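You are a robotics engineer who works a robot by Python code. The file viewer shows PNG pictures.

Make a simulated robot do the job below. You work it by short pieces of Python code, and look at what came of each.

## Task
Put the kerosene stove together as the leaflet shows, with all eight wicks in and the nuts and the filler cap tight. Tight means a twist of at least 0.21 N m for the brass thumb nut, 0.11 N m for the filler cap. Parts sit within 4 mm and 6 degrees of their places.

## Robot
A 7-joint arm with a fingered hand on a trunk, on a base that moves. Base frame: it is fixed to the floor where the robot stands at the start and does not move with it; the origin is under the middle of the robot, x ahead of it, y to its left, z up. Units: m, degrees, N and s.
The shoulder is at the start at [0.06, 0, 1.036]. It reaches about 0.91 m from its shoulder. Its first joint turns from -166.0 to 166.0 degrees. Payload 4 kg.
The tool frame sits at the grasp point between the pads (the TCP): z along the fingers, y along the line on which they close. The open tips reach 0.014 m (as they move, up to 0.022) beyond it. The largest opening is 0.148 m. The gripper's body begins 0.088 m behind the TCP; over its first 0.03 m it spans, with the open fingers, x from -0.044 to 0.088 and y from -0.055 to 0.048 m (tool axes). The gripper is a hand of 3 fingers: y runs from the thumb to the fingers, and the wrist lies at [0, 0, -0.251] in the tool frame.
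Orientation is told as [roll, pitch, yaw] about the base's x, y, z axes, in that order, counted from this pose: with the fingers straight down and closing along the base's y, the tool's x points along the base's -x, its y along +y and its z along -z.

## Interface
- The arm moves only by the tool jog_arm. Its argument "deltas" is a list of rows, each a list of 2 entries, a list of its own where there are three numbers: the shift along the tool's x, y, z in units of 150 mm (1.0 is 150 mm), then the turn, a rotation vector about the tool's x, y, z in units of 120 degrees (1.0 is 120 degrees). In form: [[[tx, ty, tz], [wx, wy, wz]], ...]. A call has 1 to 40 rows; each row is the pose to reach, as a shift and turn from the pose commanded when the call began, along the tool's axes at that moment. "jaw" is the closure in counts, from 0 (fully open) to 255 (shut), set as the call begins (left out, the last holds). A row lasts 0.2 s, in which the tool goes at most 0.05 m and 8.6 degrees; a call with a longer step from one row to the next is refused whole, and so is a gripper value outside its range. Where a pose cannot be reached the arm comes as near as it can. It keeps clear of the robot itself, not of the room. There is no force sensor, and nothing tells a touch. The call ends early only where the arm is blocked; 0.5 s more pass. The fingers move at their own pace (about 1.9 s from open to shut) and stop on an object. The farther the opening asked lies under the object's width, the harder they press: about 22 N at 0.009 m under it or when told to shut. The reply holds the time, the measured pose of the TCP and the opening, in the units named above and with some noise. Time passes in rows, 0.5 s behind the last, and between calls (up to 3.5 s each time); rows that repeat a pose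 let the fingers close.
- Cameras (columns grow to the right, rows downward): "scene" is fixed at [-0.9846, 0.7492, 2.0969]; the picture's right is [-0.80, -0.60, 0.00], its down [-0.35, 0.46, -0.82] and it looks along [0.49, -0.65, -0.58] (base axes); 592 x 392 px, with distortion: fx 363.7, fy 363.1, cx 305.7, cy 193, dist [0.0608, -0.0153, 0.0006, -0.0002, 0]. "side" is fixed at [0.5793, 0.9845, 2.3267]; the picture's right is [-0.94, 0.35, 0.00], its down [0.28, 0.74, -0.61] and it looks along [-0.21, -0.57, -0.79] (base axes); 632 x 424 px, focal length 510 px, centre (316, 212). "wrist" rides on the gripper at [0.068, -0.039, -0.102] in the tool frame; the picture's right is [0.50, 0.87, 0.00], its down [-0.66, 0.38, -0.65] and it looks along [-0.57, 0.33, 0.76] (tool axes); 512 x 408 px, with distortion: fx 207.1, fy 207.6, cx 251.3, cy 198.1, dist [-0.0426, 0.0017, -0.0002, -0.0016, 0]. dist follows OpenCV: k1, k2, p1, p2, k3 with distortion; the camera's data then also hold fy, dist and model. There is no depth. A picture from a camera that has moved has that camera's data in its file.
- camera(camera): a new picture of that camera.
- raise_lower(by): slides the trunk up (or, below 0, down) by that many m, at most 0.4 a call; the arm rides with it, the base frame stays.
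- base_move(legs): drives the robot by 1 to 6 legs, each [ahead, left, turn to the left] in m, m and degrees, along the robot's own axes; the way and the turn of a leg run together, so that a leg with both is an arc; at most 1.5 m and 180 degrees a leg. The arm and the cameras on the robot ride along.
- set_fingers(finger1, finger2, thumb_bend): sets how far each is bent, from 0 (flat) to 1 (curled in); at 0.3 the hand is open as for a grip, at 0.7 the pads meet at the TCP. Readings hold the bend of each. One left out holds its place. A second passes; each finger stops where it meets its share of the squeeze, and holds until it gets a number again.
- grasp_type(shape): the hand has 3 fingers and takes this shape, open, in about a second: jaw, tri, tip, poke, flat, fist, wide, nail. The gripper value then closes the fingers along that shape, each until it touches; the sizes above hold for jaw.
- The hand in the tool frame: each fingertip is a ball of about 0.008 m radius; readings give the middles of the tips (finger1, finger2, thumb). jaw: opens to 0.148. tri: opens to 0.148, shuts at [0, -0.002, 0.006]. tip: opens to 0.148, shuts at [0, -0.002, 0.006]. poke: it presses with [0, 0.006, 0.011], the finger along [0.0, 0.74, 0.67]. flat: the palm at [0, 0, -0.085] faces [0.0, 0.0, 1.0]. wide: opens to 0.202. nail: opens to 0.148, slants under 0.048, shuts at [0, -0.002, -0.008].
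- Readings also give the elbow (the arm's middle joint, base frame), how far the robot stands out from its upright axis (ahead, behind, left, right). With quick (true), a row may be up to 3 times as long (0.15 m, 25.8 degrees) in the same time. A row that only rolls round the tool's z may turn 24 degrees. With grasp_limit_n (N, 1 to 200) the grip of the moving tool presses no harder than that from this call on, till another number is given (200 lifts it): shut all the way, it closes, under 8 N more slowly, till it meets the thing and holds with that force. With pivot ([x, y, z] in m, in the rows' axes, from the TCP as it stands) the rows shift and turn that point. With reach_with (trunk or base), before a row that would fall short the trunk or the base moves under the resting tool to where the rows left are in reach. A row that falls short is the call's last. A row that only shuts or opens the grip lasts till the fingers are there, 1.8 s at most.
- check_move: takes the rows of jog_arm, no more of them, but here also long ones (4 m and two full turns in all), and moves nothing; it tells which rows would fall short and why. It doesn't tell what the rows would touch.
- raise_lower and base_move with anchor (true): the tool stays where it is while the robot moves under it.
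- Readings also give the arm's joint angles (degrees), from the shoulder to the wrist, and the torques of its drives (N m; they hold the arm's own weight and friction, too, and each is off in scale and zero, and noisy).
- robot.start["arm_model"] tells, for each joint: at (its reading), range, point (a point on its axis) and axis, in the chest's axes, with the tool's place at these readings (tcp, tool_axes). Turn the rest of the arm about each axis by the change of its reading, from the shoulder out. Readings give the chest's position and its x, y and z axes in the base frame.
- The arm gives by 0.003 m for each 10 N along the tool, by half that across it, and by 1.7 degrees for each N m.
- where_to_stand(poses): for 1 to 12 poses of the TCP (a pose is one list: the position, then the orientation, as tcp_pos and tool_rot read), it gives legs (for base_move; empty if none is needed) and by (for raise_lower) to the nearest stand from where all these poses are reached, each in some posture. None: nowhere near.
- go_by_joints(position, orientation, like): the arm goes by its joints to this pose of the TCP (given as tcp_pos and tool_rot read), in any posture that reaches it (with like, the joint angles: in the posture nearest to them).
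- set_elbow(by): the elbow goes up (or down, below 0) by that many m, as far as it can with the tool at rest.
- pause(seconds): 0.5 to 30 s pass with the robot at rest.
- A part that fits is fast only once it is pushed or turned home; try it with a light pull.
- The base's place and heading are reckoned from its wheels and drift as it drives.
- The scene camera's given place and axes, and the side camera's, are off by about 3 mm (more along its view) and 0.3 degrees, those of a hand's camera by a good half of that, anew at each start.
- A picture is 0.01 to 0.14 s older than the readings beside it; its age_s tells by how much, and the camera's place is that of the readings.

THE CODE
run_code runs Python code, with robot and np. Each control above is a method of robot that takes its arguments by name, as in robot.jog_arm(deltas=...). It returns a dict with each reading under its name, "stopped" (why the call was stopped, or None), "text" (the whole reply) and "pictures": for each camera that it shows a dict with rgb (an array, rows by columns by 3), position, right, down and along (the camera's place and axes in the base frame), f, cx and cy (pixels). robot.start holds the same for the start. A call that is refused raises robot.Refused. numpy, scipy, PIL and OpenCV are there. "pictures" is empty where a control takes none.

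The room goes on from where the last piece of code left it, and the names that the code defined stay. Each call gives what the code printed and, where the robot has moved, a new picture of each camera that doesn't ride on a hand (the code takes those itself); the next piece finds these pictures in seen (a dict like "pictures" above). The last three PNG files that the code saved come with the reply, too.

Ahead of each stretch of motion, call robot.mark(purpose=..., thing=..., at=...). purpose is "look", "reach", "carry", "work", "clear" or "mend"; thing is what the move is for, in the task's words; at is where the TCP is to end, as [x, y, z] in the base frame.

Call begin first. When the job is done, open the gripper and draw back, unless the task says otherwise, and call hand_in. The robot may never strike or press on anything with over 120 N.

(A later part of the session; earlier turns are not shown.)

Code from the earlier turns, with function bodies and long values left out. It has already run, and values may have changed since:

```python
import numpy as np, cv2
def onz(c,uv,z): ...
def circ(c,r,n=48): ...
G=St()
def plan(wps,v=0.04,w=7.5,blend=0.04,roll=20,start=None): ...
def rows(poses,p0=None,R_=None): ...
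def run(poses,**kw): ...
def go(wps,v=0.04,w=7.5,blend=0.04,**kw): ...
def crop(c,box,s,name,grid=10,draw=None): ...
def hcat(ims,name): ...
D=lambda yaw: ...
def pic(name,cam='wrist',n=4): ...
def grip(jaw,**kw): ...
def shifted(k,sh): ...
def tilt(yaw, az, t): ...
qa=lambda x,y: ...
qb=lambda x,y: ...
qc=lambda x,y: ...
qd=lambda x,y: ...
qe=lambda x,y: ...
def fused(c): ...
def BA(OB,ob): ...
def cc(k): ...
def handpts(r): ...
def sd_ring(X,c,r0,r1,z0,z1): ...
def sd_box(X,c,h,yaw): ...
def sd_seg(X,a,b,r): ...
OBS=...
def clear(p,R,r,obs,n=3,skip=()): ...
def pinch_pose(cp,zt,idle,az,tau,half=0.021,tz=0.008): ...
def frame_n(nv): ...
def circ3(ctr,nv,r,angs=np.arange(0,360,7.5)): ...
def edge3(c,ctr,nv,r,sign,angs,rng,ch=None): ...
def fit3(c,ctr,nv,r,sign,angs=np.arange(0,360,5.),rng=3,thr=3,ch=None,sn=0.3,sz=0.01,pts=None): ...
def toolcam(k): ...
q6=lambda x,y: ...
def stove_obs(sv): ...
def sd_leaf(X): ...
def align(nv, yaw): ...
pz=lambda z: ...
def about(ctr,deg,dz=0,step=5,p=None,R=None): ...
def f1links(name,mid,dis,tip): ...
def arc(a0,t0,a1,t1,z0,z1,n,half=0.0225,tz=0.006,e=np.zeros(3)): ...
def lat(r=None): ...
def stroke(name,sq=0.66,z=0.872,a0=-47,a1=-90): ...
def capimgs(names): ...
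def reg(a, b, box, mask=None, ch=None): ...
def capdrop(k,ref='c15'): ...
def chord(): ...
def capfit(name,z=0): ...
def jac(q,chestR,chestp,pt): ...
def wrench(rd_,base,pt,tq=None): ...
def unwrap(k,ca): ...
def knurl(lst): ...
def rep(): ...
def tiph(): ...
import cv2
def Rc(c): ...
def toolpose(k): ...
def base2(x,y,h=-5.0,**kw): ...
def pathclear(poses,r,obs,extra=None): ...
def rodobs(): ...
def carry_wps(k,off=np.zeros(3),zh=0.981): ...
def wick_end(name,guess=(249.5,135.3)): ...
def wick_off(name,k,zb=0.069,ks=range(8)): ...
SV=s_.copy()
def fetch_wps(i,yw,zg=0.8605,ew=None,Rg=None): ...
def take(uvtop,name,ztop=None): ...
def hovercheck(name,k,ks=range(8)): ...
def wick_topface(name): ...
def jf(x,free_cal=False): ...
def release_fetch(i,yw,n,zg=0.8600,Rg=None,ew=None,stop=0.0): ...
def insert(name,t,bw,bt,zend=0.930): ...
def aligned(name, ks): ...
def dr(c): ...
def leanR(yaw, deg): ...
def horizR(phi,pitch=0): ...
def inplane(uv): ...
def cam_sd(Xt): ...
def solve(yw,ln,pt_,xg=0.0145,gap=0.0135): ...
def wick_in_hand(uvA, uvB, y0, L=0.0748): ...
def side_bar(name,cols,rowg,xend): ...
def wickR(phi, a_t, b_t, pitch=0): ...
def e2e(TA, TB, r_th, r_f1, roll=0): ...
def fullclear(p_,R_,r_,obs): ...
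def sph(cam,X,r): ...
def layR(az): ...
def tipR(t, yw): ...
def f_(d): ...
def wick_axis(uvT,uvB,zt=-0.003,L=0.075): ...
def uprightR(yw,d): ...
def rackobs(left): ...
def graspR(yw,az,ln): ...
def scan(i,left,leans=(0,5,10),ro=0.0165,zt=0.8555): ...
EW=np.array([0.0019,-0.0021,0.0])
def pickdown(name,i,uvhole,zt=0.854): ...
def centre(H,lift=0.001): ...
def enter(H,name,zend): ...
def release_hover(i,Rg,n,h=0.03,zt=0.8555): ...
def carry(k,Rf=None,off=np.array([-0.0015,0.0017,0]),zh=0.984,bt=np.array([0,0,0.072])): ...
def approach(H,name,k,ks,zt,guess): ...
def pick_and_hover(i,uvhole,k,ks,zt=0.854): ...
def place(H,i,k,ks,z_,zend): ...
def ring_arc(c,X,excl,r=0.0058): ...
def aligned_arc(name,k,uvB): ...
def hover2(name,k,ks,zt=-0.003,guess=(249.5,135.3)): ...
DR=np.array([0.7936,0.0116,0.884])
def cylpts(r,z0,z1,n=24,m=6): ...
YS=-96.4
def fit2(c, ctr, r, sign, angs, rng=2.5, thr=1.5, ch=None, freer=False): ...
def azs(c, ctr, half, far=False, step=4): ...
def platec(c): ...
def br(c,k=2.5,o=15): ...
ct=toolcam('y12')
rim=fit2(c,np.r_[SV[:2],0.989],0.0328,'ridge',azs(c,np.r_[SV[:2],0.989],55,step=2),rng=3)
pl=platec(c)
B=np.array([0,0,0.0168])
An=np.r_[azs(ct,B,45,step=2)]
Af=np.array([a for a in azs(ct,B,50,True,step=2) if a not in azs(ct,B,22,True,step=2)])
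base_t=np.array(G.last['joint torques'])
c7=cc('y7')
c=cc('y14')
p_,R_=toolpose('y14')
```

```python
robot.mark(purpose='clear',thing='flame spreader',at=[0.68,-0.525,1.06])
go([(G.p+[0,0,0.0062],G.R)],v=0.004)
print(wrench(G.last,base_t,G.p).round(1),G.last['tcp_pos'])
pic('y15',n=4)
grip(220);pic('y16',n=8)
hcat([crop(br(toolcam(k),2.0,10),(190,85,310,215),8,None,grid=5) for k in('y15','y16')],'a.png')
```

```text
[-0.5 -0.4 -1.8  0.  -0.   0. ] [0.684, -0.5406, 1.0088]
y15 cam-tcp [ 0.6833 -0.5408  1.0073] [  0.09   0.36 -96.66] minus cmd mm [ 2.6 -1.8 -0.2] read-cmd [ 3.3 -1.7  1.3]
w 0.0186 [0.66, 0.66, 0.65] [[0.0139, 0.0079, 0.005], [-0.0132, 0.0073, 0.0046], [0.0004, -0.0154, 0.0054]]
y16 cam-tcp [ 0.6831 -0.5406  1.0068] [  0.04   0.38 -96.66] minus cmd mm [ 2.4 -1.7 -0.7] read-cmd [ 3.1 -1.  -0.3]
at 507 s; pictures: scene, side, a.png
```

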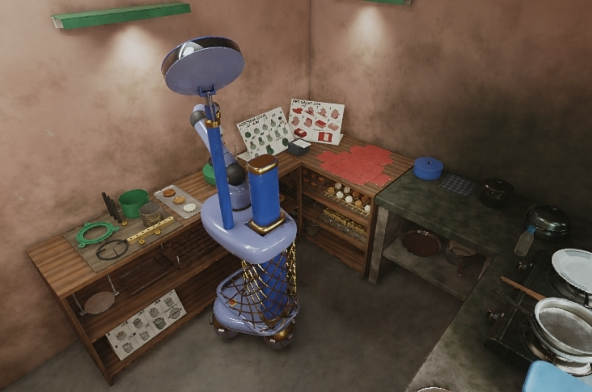

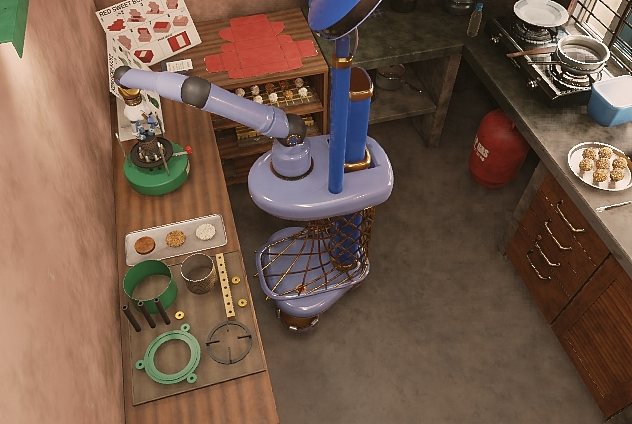

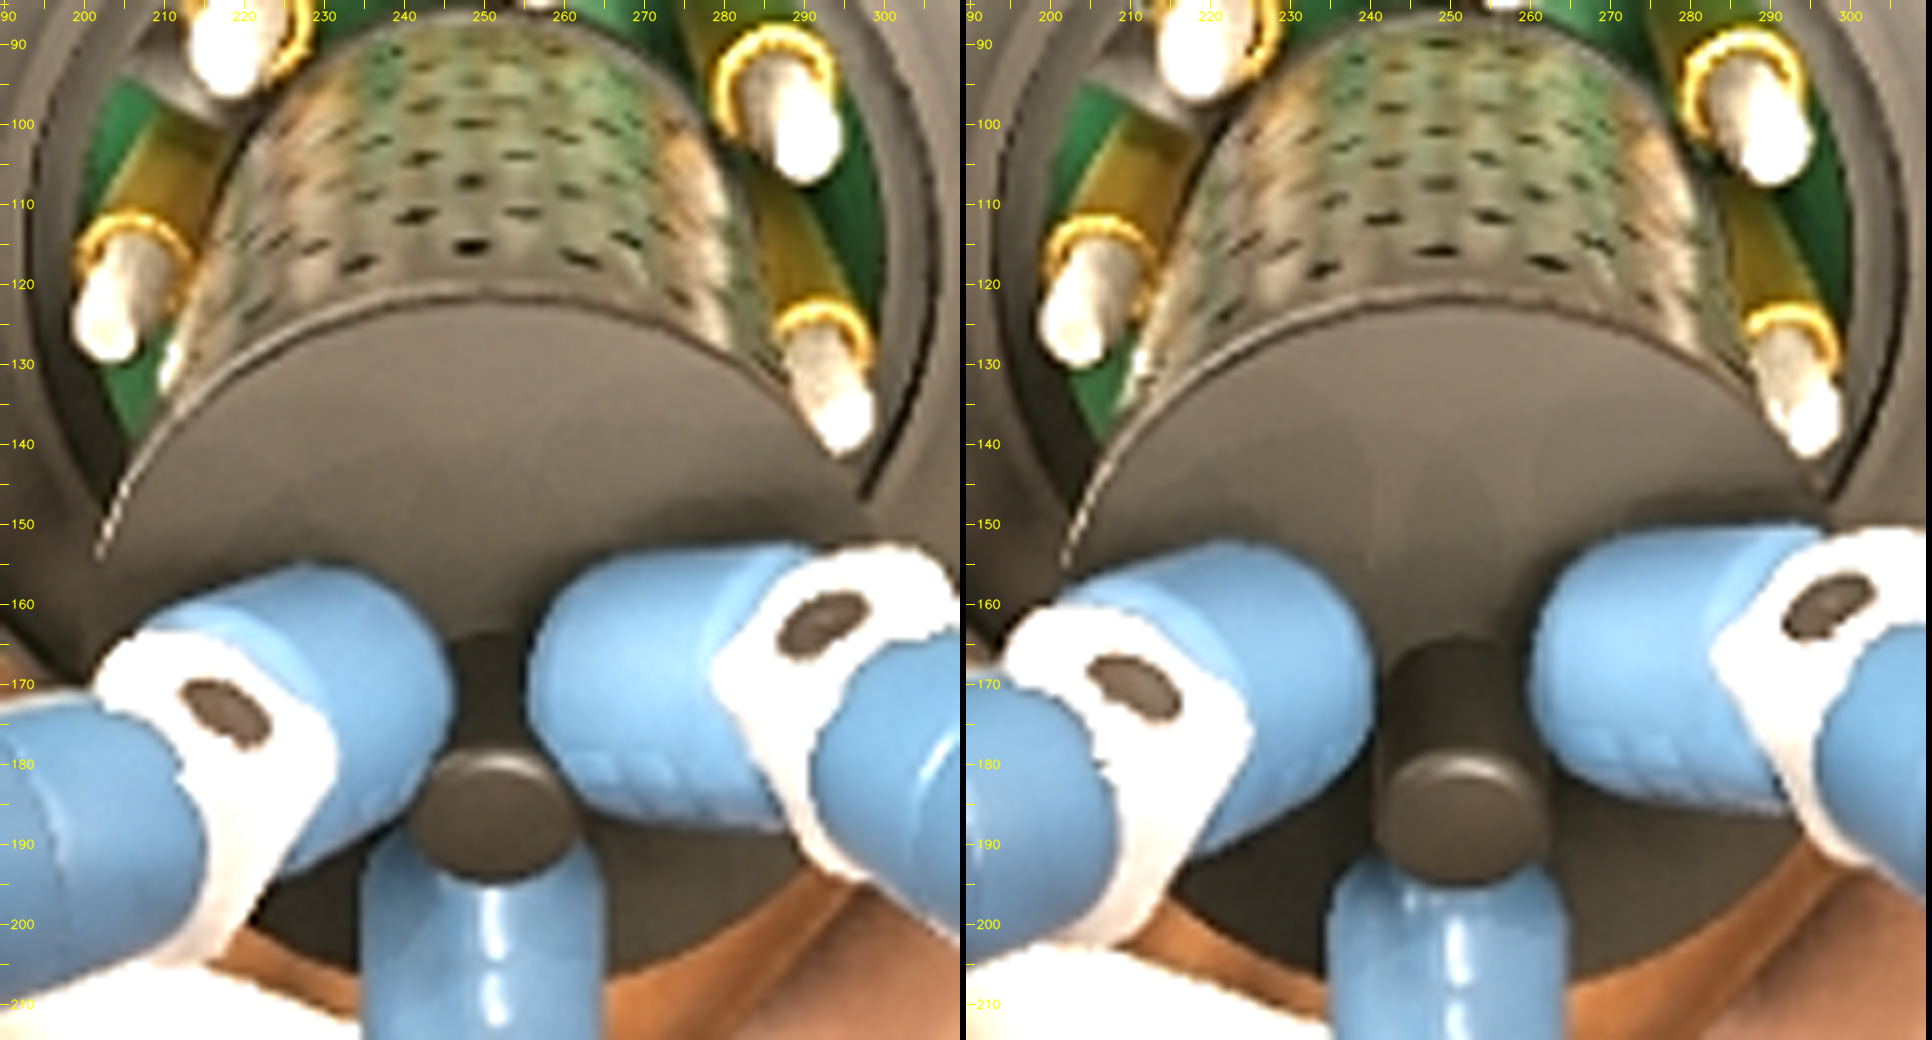

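```python
go([(G.p+[0,0,0.016],G.R),(np.r_[G.p[:2],1.045],G.R),(np.array([0.68,-0.525,1.07]),D(-95))],v=[0.005,0.015,0.03],blend=0.01)
pic('y17',n=10);c=cc('y17');pl=platec(c);print(pl[:4],G.last['fingertips'])
crop(br(c,2,10),(185,80,305,200),10,'a.png',draw=[(circ(np.r_[pl[0][:2],0.991],0.0342),(255,0,0)),(circ(np.r_[pl[0][:2],1.0065],0.0065),(255,0,0))]);
```

```text
y17 cam-tcp [ 0.682  -0.5255  1.0707] [  0.43   0.38 -95.15] minus cmd mm [ 2.  -0.5  0.7] read-cmd [ 1.1 -0.9 -0.2]
(array([ 0.6839, -0.539 ,  0.9115]), np.float64(0.08130004441083925), 74, np.float64(0.14)) [[0.0145, 0.0085, 0.0044], [-0.0162, 0.0088, 0.0063], [0.0002, -0.0173, 0.0063]]
at 509 s; pictures: scene, side, a.png
```

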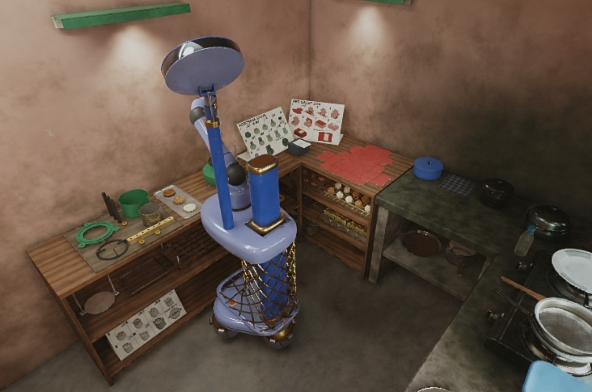

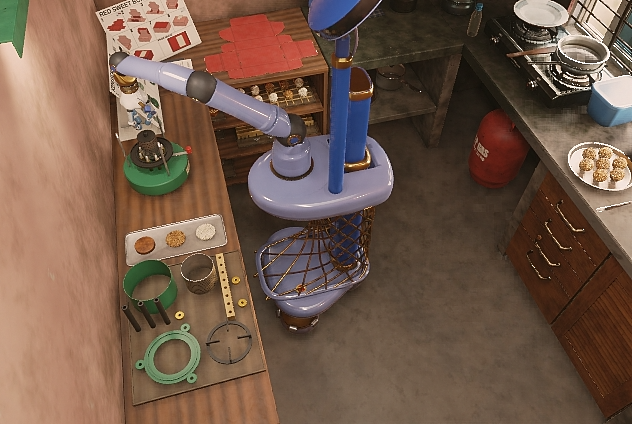

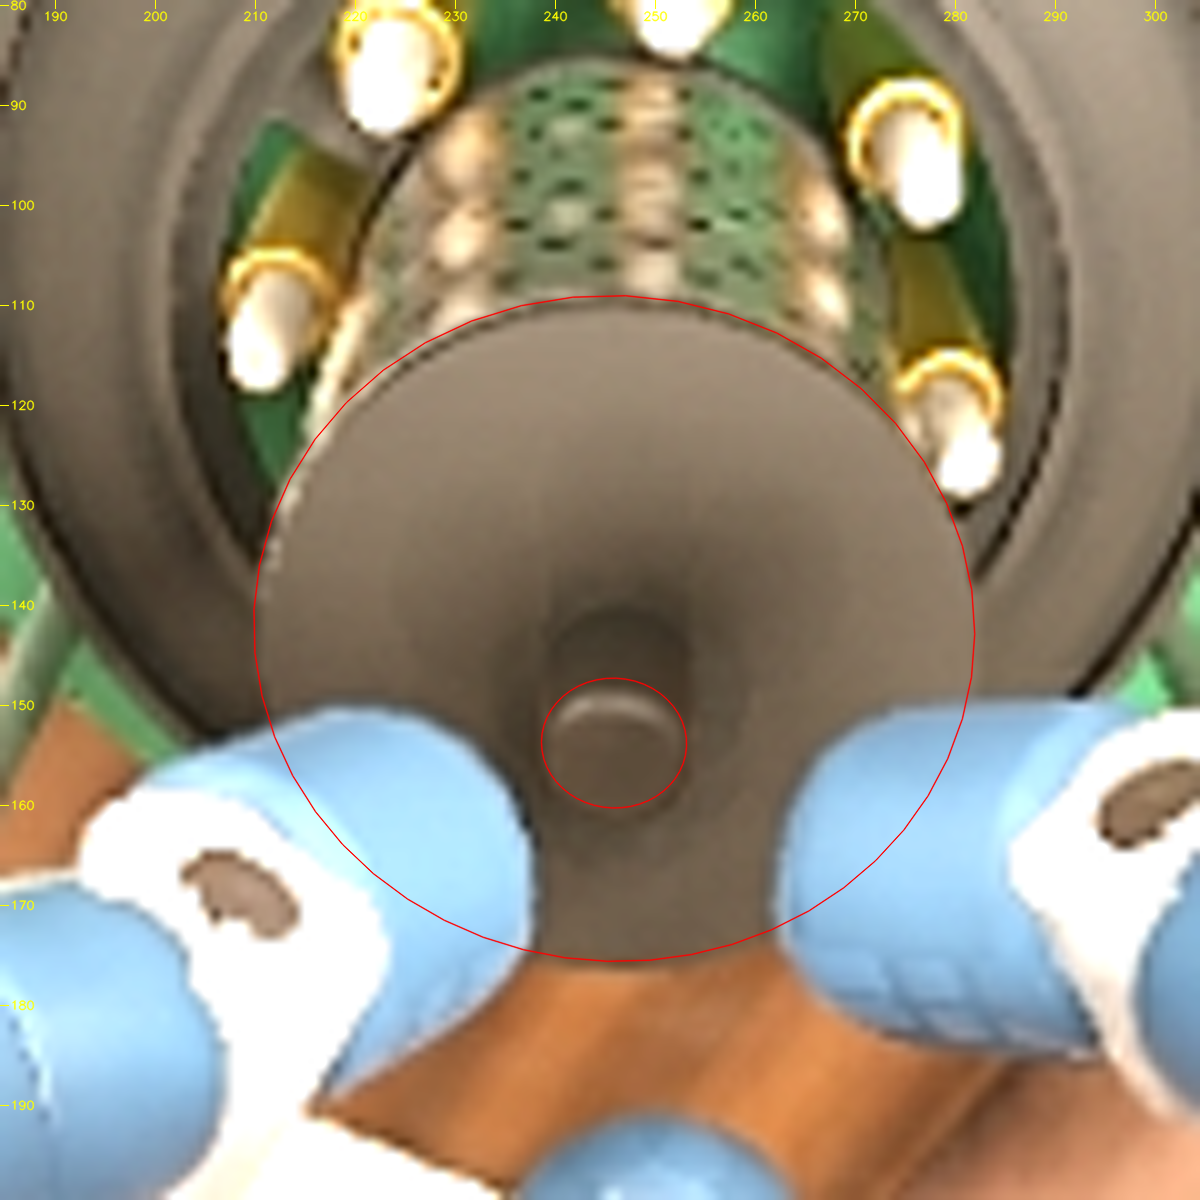

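```python
SV[:2]=[0.6834,-0.5394]
Rg=D(-92);tg=np.array([0.6305,0.016,0.912])-EW
robot.mark(purpose='reach',thing='outer sleeve',at=[0.6305,0.016,0.871])
w_=[(np.array([0.665,-0.36,1.075]),D(-94)),(tg+[0,-0.015,0.10],Rg),(tg,Rg)]
P_=plan(w_,v=[0.048,0.048,0.03],blend=0.05)
cl=pathclear(P_,0.071,{**rodobs(),**OBS});print(len(P_),cl);assert cl[0]>8
run(P_,jaw=42)
pic('z1',n=6);c=cc('z1');print(G.last['fingertips'])
r_=fit2(c,np.r_[0.6305,0.016,0.878],0.0525,'ridge',np.arange(0,360,4.),rng=6,freer=True,thr=8);print(r_[:4])
rb=fit2(c,np.r_[r_[0][:2],0.789],0.053,0,azs(c,r_[0],45),rng=3,freer=True);print(rb[:4])
crop(c,(110,30,400,290),5,'a.png',draw=[(circ(r_[0],r_[1]),(255,0,0)),(circ(np.r_[r_[0][:2],0.789],r_[1]+0.0007),(255,0,0)),(circ(DR,0.076),(0,255,255))]);
```

```text
16 (18.5, 'outer', 'f2-d', array([0.629, 0.018, 0.912]))
z1 cam-tcp [0.6348 0.0195 0.9137] [  0.13   0.35 -92.51] minus cmd mm [6.2 1.4 1.7] read-cmd [5.2 0.6 0.5]
[[0.0612, 0.0359, 0.0054], [-0.06, 0.0356, 0.0062], [-0.0005, -0.0707, 0.0057]]
(array([0.6307, 0.0145, 0.878 ]), np.float64(0.05274376565827327), 89, np.float64(0.07))
(array([0.6311, 0.0149, 0.789 ]), np.float64(0.053131535111218986), 22, np.float64(0.1))
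at 512 s; pictures: scene, side, a.png
```

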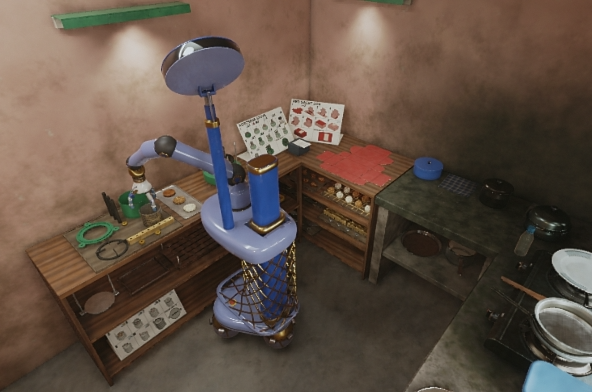

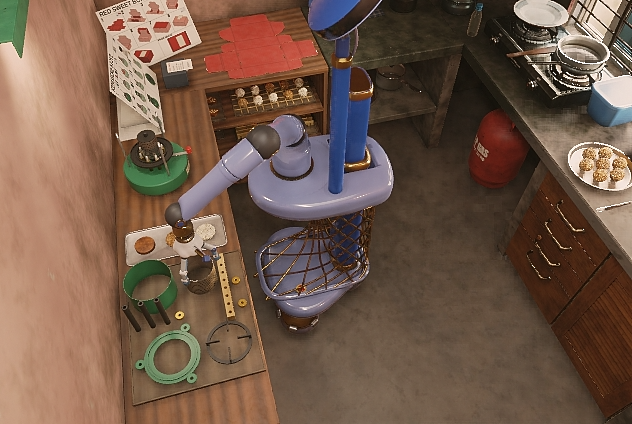

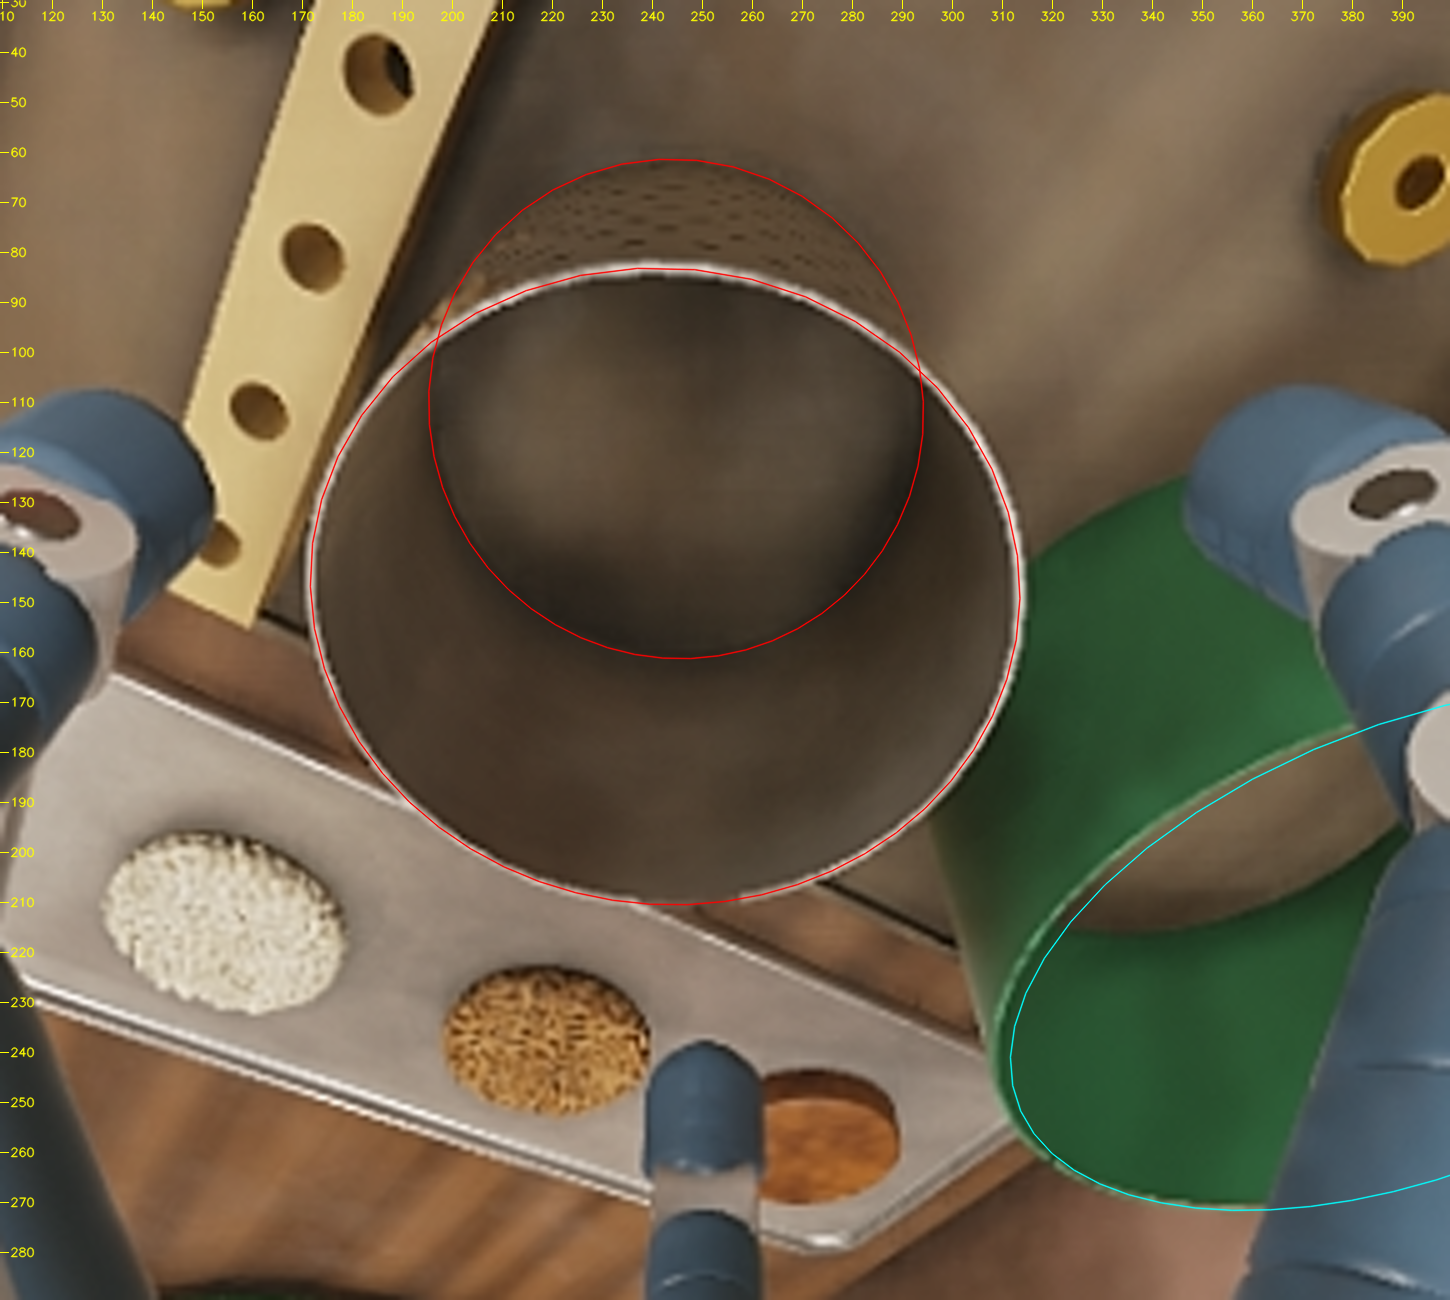

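```python
OS=np.array([0.6307,0.0145,0.878]);p_,R_=toolpose('z1');d=np.r_[OS[:2],0.869]-p_;print(d);q=G.p+d
go([(q+[0,0,0.026],G.R),(q,G.R)],v=0.012,blend=0.008)
pic('z2',n=4)
grip(255,grasp_limit_n=12)
pic('z3',n=6)
for k in('z2','z3'):
    ct=toolcam(k);print(fit3(ct,[0,0,-0.009],[0,0,-1],0.0527,'ridge',rng=5,thr=8),fit2(ct,np.array([0,0,0.08]),0.0533,0,azs(ct,np.array([0,0,0.08]),40),rng=3)[:4])
print(toolpose('z3')[0])
hcat([crop(toolcam(k),(130,50,370,280),4,None) for k in('z2','z3')],'a.png')
```

```text
[-0.0036 -0.0046 -0.0441]
z2 cam-tcp [0.6296 0.0124 0.8705] [  0.21   0.48 -92.5 ] minus cmd mm [ 4.6 -1.1  2.6] read-cmd [ 4.9 -0.9  1.6]
w 0.1019 [0.43, 0.43, 0.42] [[0.0513, 0.0289, 0.0065], [-0.0505, 0.0293, 0.0064], [-0.0003, -0.0603, 0.0065]]
z3 cam-tcp [0.6296 0.0127 0.8707] [  0.19   0.49 -92.5 ] minus cmd mm [ 4.6 -0.8  2.8] read-cmd [ 4.9 -0.6  1.9]
(array([ 0.0009,  0.0001, -0.0092]), array([ 0.0058,  0.0079, -1.    ]), 72, np.float64(0.0838780627535618)) (array([ 0.0003, -0.0001,  0.08  ]), np.float64(0.05329999946830042), 20, np.float64(0.12))
(array([ 0.0006, -0.0008, -0.0091]), array([ 0.0076,  0.0071, -0.9999]), 72, np.float64(0.08299116051756206)) (array([ 0.0001, -0.0002,  0.08  ]), np.float64(0.053299999088122586), 20, np.float64(0.14))
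[0.6297 0.0128 0.8703]
at 515 s; pictures: scene, side, a.png
```

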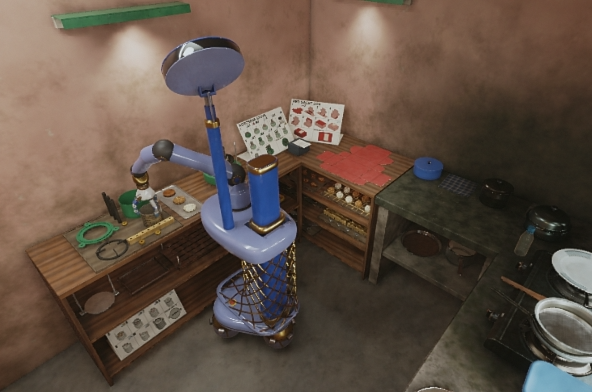

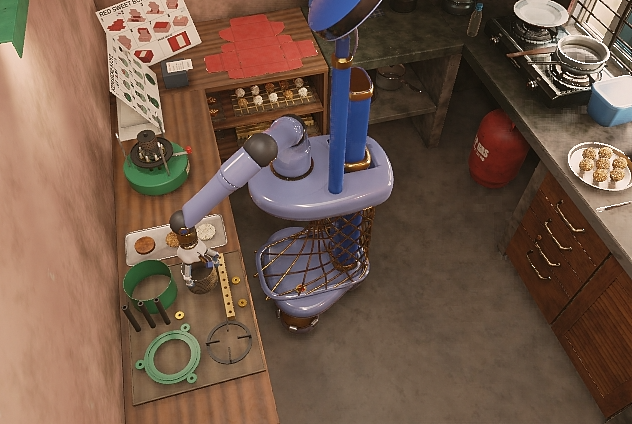

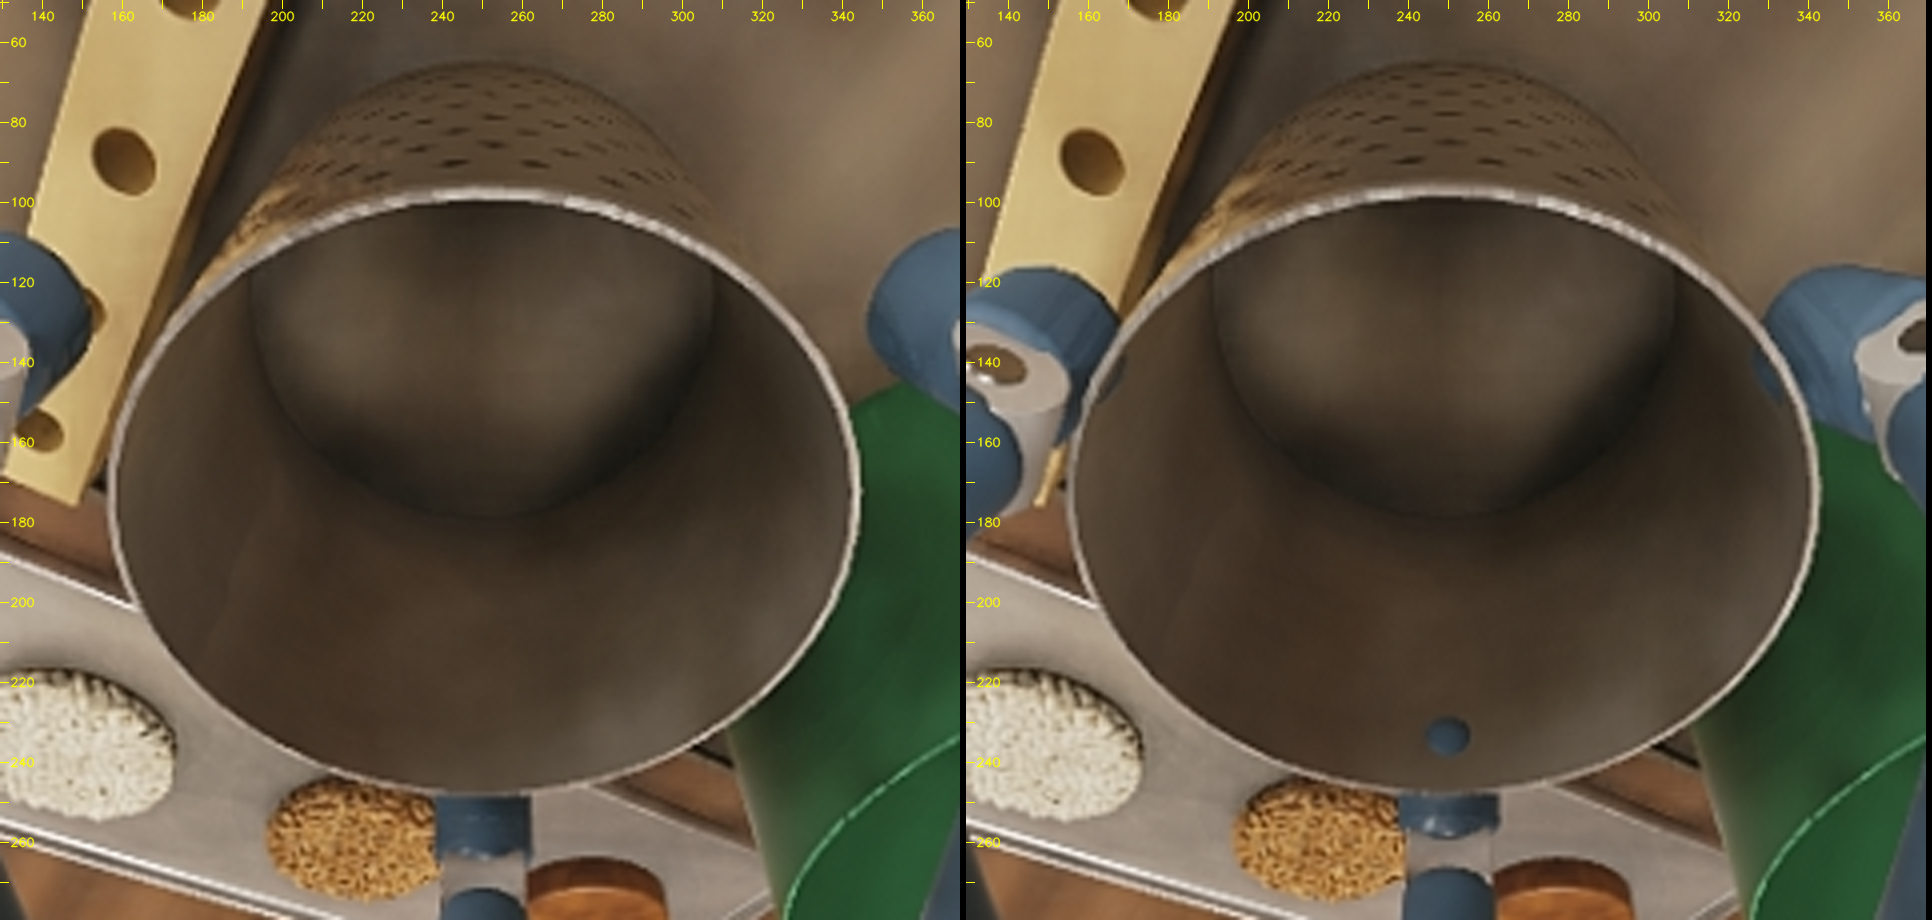

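```python
robot.mark(purpose='carry',thing='outer sleeve',at=[SV[0],SV[1],0.986])
p0=G.p.copy();t=np.r_[SV[:2],0]-[0.0018,-0.001,0]
w_=[(np.r_[p0[:2],0.905],G.R),(np.r_[p0[:2],1.02],G.R),(np.array([0.665,-0.25,1.13]),D(-94)),(t+[0,0,1.145],D(YS)),(t+[0,0,1.08],D(YS)),(t+[0,0,1.017],D(YS))]
P_=plan(w_,v=[0.018,0.04,0.048,0.048,0.03,0.022],blend=0.04)
CEN={'cen':lambda X:sd_ring(X,SV[:2],0,0.0345,0.9,0.992),'knob':lambda X:sd_ring(X,SV[:2],0,0.007,0.9,1.008)}
held=(cylpts(0.0535,-0.009,0.081,36,8),0.0)
ob={k:v for k,v in OBS.items() if k not in('outer','mat')}
print(len(P_),pathclear(P_,0.059,ob,held),pathclear(P_,0.059,rodobs(),held),pathclear(P_,0.059,CEN,held));txt=robot.check_move(deltas=rows(P_))['text'];print(txt)
assert txt.startswith('every') and pathclear(P_,0.059,{**CEN,**rodobs()},held)[0]>8
run(P_);pic('z4',n=8);c=cc('z4');ct=toolcam('z4');print(G.last['width'])
T1,n1,_,e1=fit3(ct,[0,0,-0.009],[0,0,-1],0.0527,'ridge',rng=4,thr=8);print(T1,n1,e1)
B=np.array([0,0,0.0807]);print(fit2(ct,B,0.0533,0,azs(ct,B,40),rng=3)[:4])
p_,R_=toolpose('z4');pl=fit2(c,np.r_[SV[:2],0.9115],0.0813,0,azs(c,np.r_[SV[:2],0.9115],80,step=3),rng=3,ch=[1,-1,0],thr=1);print(pl[:4],p_+R_@B)
crop(c,(130,10,370,260),5,'a.png',draw=[(circ(p_+R_@B,0.0533),(255,0,0)),(circ(pl[0],0.0813),(0,255,255))]);
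```

```text
23 (0.5, 'rack', 'held', array([0.625, 0.014, 0.895])) (28.3, 'rodL', 'held', array([ 0.674, -0.41 ,  1.138])) (16.9, 'cen', 'held', array([ 0.682, -0.538,  1.071]))
every row is in reach
fingertips at the last pose, as now bent (base frame): [[0.719, -0.492, 1.011], [0.707, -0.592, 1.01], [0.624, -0.532, 1.01]]
z4 cam-tcp [ 0.6837 -0.5398  1.0167] [  0.1    0.53 -96.48] minus cmd mm [ 2.1 -1.4 -0.3] read-cmd [ 2.7 -0.4 -0.1]
0.1004
[ 0.0001 -0.0014 -0.0094] [ 0.0196  0.0056 -0.9998] 0.14640483789418735
(array([0.0006, 0.002 , 0.0807]), np.float64(0.053300000325214855), 20, np.float64(0.25))
(array([ 0.6837, -0.5404,  0.9115]), np.float64(0.08129999616695019), 53, np.float64(0.08)) [ 0.6841 -0.5385  0.9361]
at 520 s; pictures: scene, side, a.png
```

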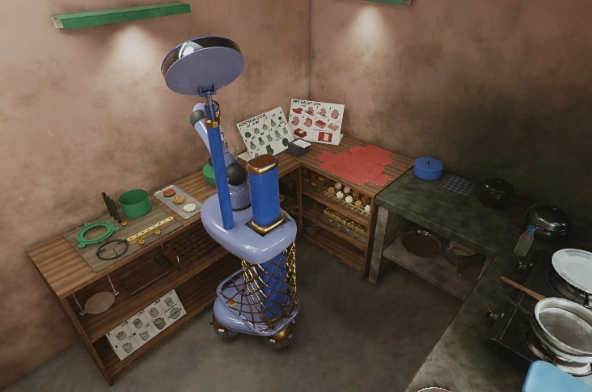

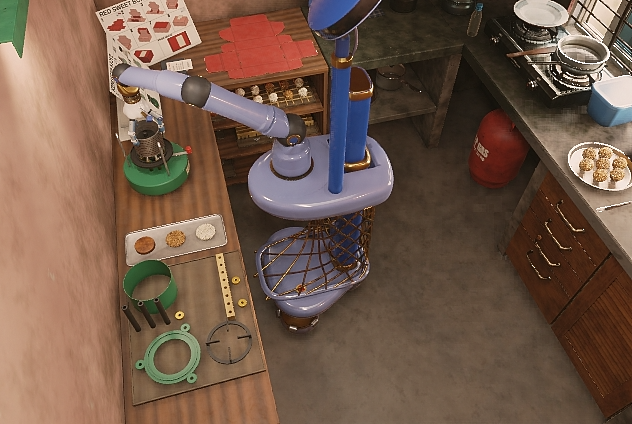

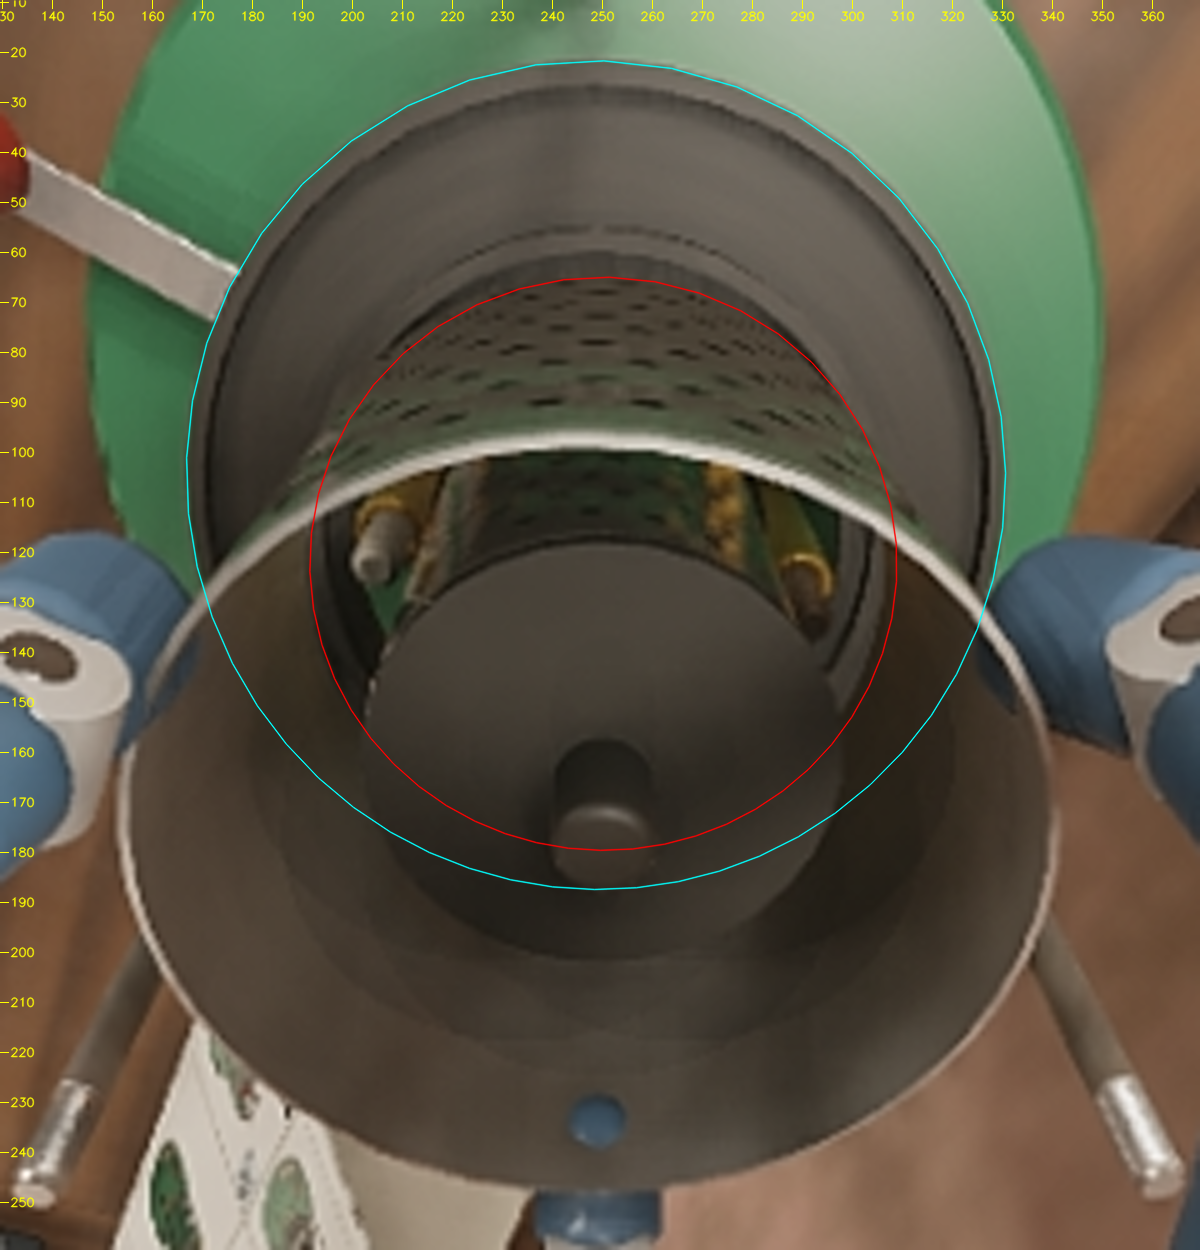

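```python
def shiftpx(k1,k2,box):
    x0,y0,x1,y1=box
    def hp(k):
        g=G.pics[k]['rgb'].astype(np.float32).mean(2);g=g/cv2.GaussianBlur(g,(0,0),2.5)-1;return cv2.resize(g,None,fx=8,fy=8,interpolation=cv2.INTER_CUBIC)
    a,b=hp(k1),hp(k2);m=4
    r=cv2.matchTemplate(b[(y0-m)*8:(y1+m)*8,(x0-m)*8:(x1+m)*8],a[y0*8:y1*8,x0*8:x1*8],cv2.TM_CCOEFF_NORMED);j=np.unravel_index(r.argmax(),r.shape)
    return (j[1]/8-m,j[0]/8-m,round(float(r.max()),2))
print(shiftpx('z3','z4',(232,68,268,80)),shiftpx('z3','z4',(225,82,275,93)))
hcat([crop(br(toolcam(k),2.2,10),(180,50,320,150),7,None,grid=5,draw=[(circ([0,-0.0003,0.0807],0.0533),(255,0,0)),(circ([0,-0.0003,0.0807],0.052),(255,0,0))]) for k in('z3','z4')],'a.png')
```

```text
(np.float64(-0.875), np.float64(0.0), 0.92) (np.float64(-1.625), np.float64(0.125), 0.9)
at 520 s; pictures: a.png
```

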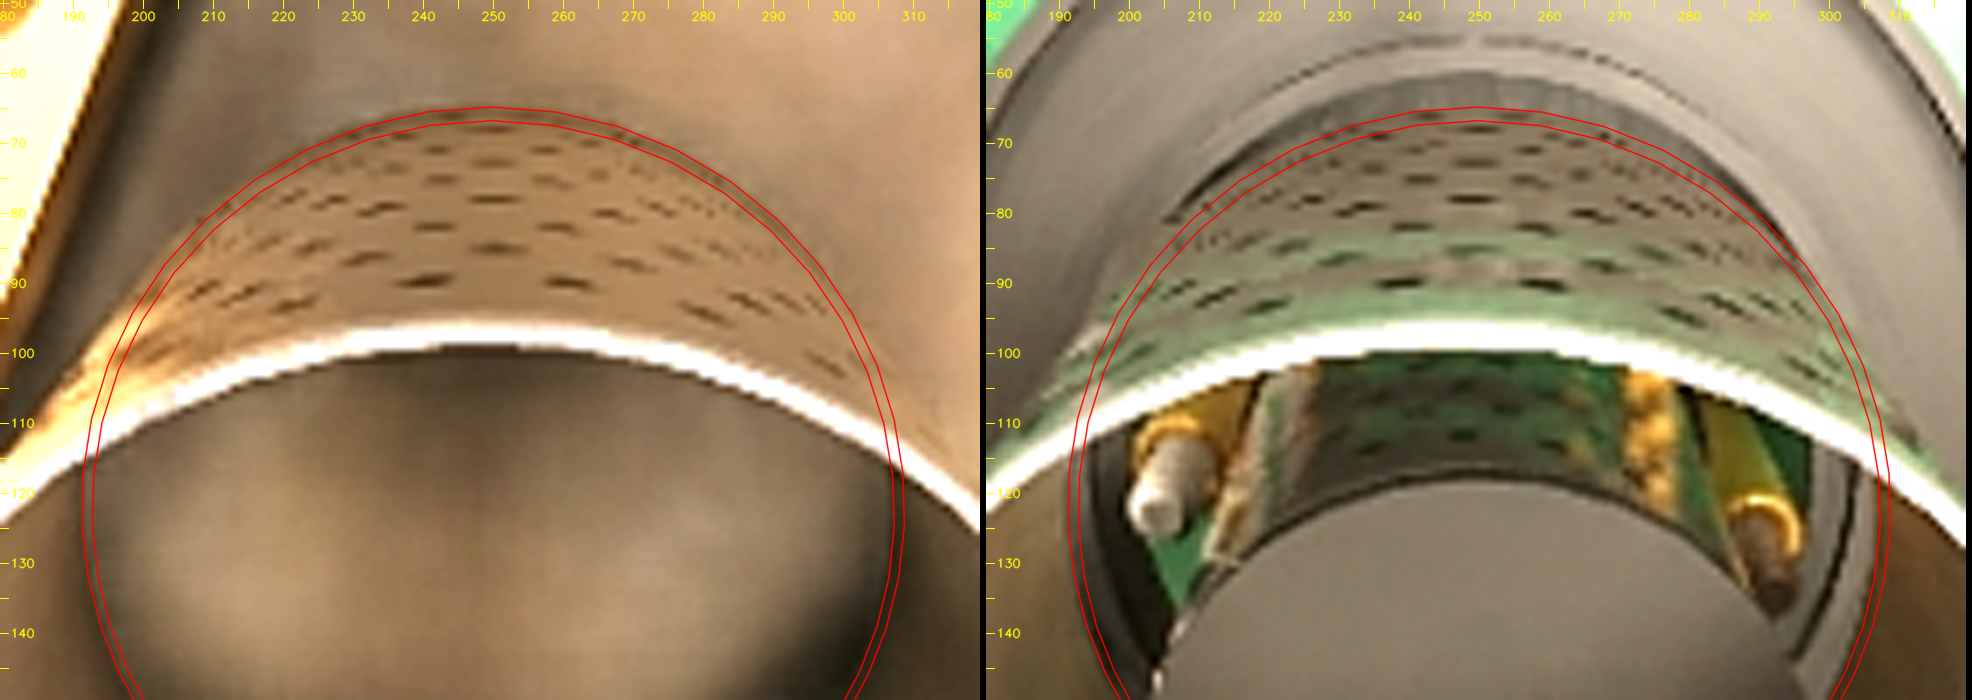

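```python
BT=np.array([-0.0001,-0.0006,0.0807]);bw=p_+R_@BT;d=np.r_[pl[0][:2],0.9145]-bw;print(d);q=G.p+d
go([(np.r_[q[:2],G.p[2]-0.005],G.R),(q,G.R)],v=[0.004,0.006],blend=0.002)
pic('z5',n=8);c=cc('z5');p_,R_=toolpose('z5')
pl=fit2(c,np.r_[SV[:2],0.9115],0.0813,0,azs(c,np.r_[SV[:2],0.9115],75,step=3),rng=3,ch=[1,-1,0],thr=1);bw=p_+R_@BT;print(pl[:4],bw,shiftpx('z4','z5',(232,68,268,80)))
crop(br(c,1.8,10),(160,20,340,160),8,'a.png',draw=[(circ(bw,0.0533),(255,0,0)),(circ(pl[0],0.0813),(0,255,255)),(circ(pl[0],0.055),(0,255,255))]);
```

```text
[ 0.0002 -0.0018 -0.0216]
z5 cam-tcp [ 0.684  -0.54    0.9956] [  0.12   0.54 -96.38] minus cmd mm [2.3 0.2 0.1] read-cmd [ 2.3 -0.8  0.3]
(array([ 0.6833, -0.5402,  0.9115]), np.float64(0.08130001325772604), 50, np.float64(0.07)) [ 0.6836 -0.5397  0.9149] (np.float64(0.0), np.float64(0.0), 0.99)
at 522 s; pictures: scene, side, a.png
```

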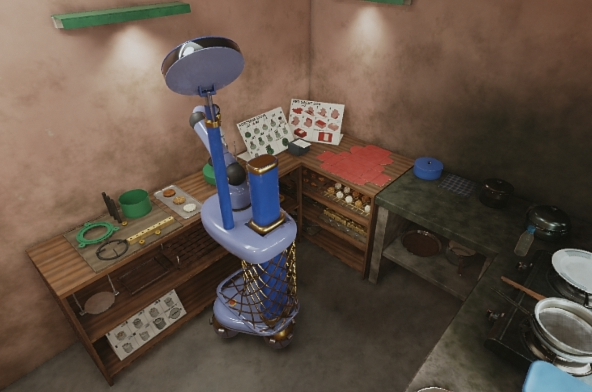

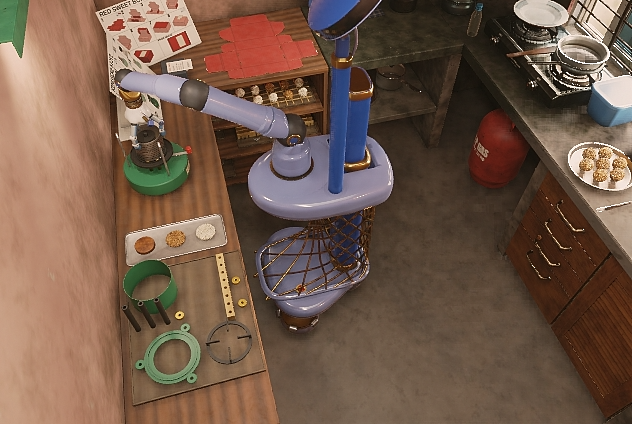

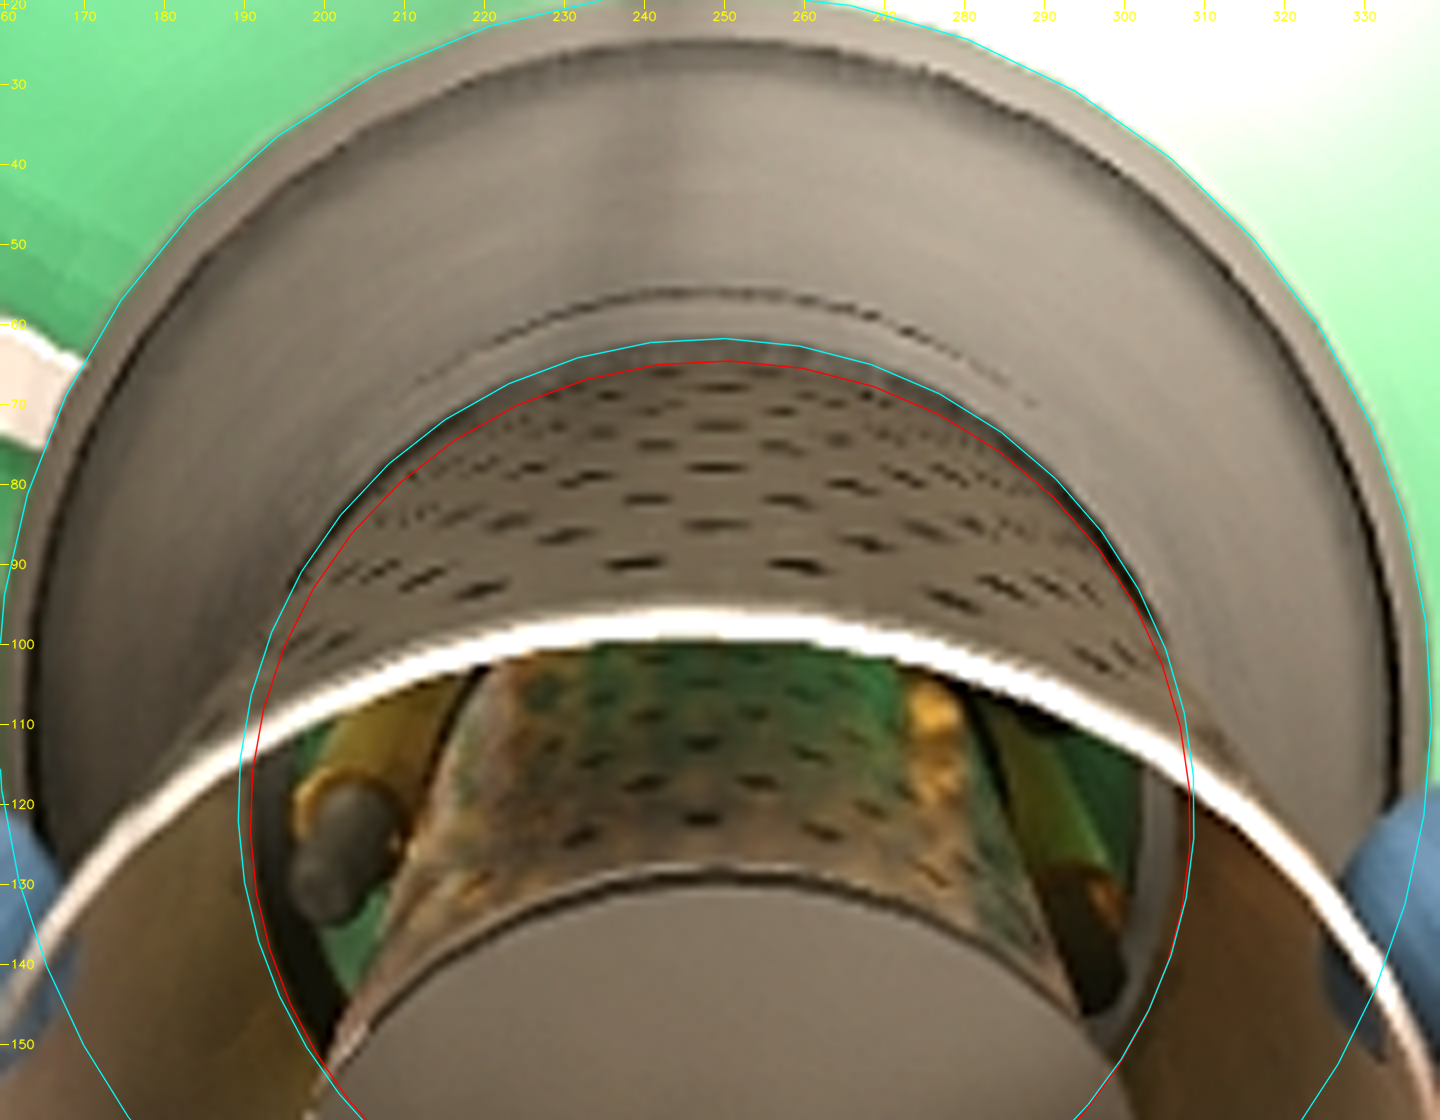

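```python
base_t=np.array(G.last['joint torques'])
go([(G.p+[-0.0001,-0.0004,-0.0108],G.R)],v=0.004)
pic('z6',n=8);c=cc('z6');p_,R_=toolpose('z6')
pl=fit2(c,np.r_[SV[:2],0.9115],0.0813,0,azs(c,np.r_[SV[:2],0.9115],75,step=3),rng=3,ch=[1,-1,0],thr=1,freer=True);bw=p_+R_@BT;print(pl[:4],bw,shiftpx('z5','z6',(232,68,268,80)),shiftpx('z5','z6',(225,82,275,93)),wrench(G.last,base_t,G.p).round(1))
crop(br(c,1.8,10),(160,20,340,160),8,'a.png');
```

```text
z6 cam-tcp [ 0.6836 -0.5412  0.987 ] [  0.11   0.38 -96.5 ] minus cmd mm [ 2.  -0.6  2.4] read-cmd [2.1 0.5 2.5]
(array([ 0.6829, -0.5394,  0.9115]), np.float64(0.08132083465566942), 50, np.float64(0.08)) [ 0.6834 -0.5401  0.9064] (np.float64(0.0), np.float64(0.0), 0.97) (np.float64(0.375), np.float64(-0.25), 0.93) [-0.1 -0.4 -3.8 -0.   0.  -0.1]
at 523 s; pictures: scene, side, a.png
```

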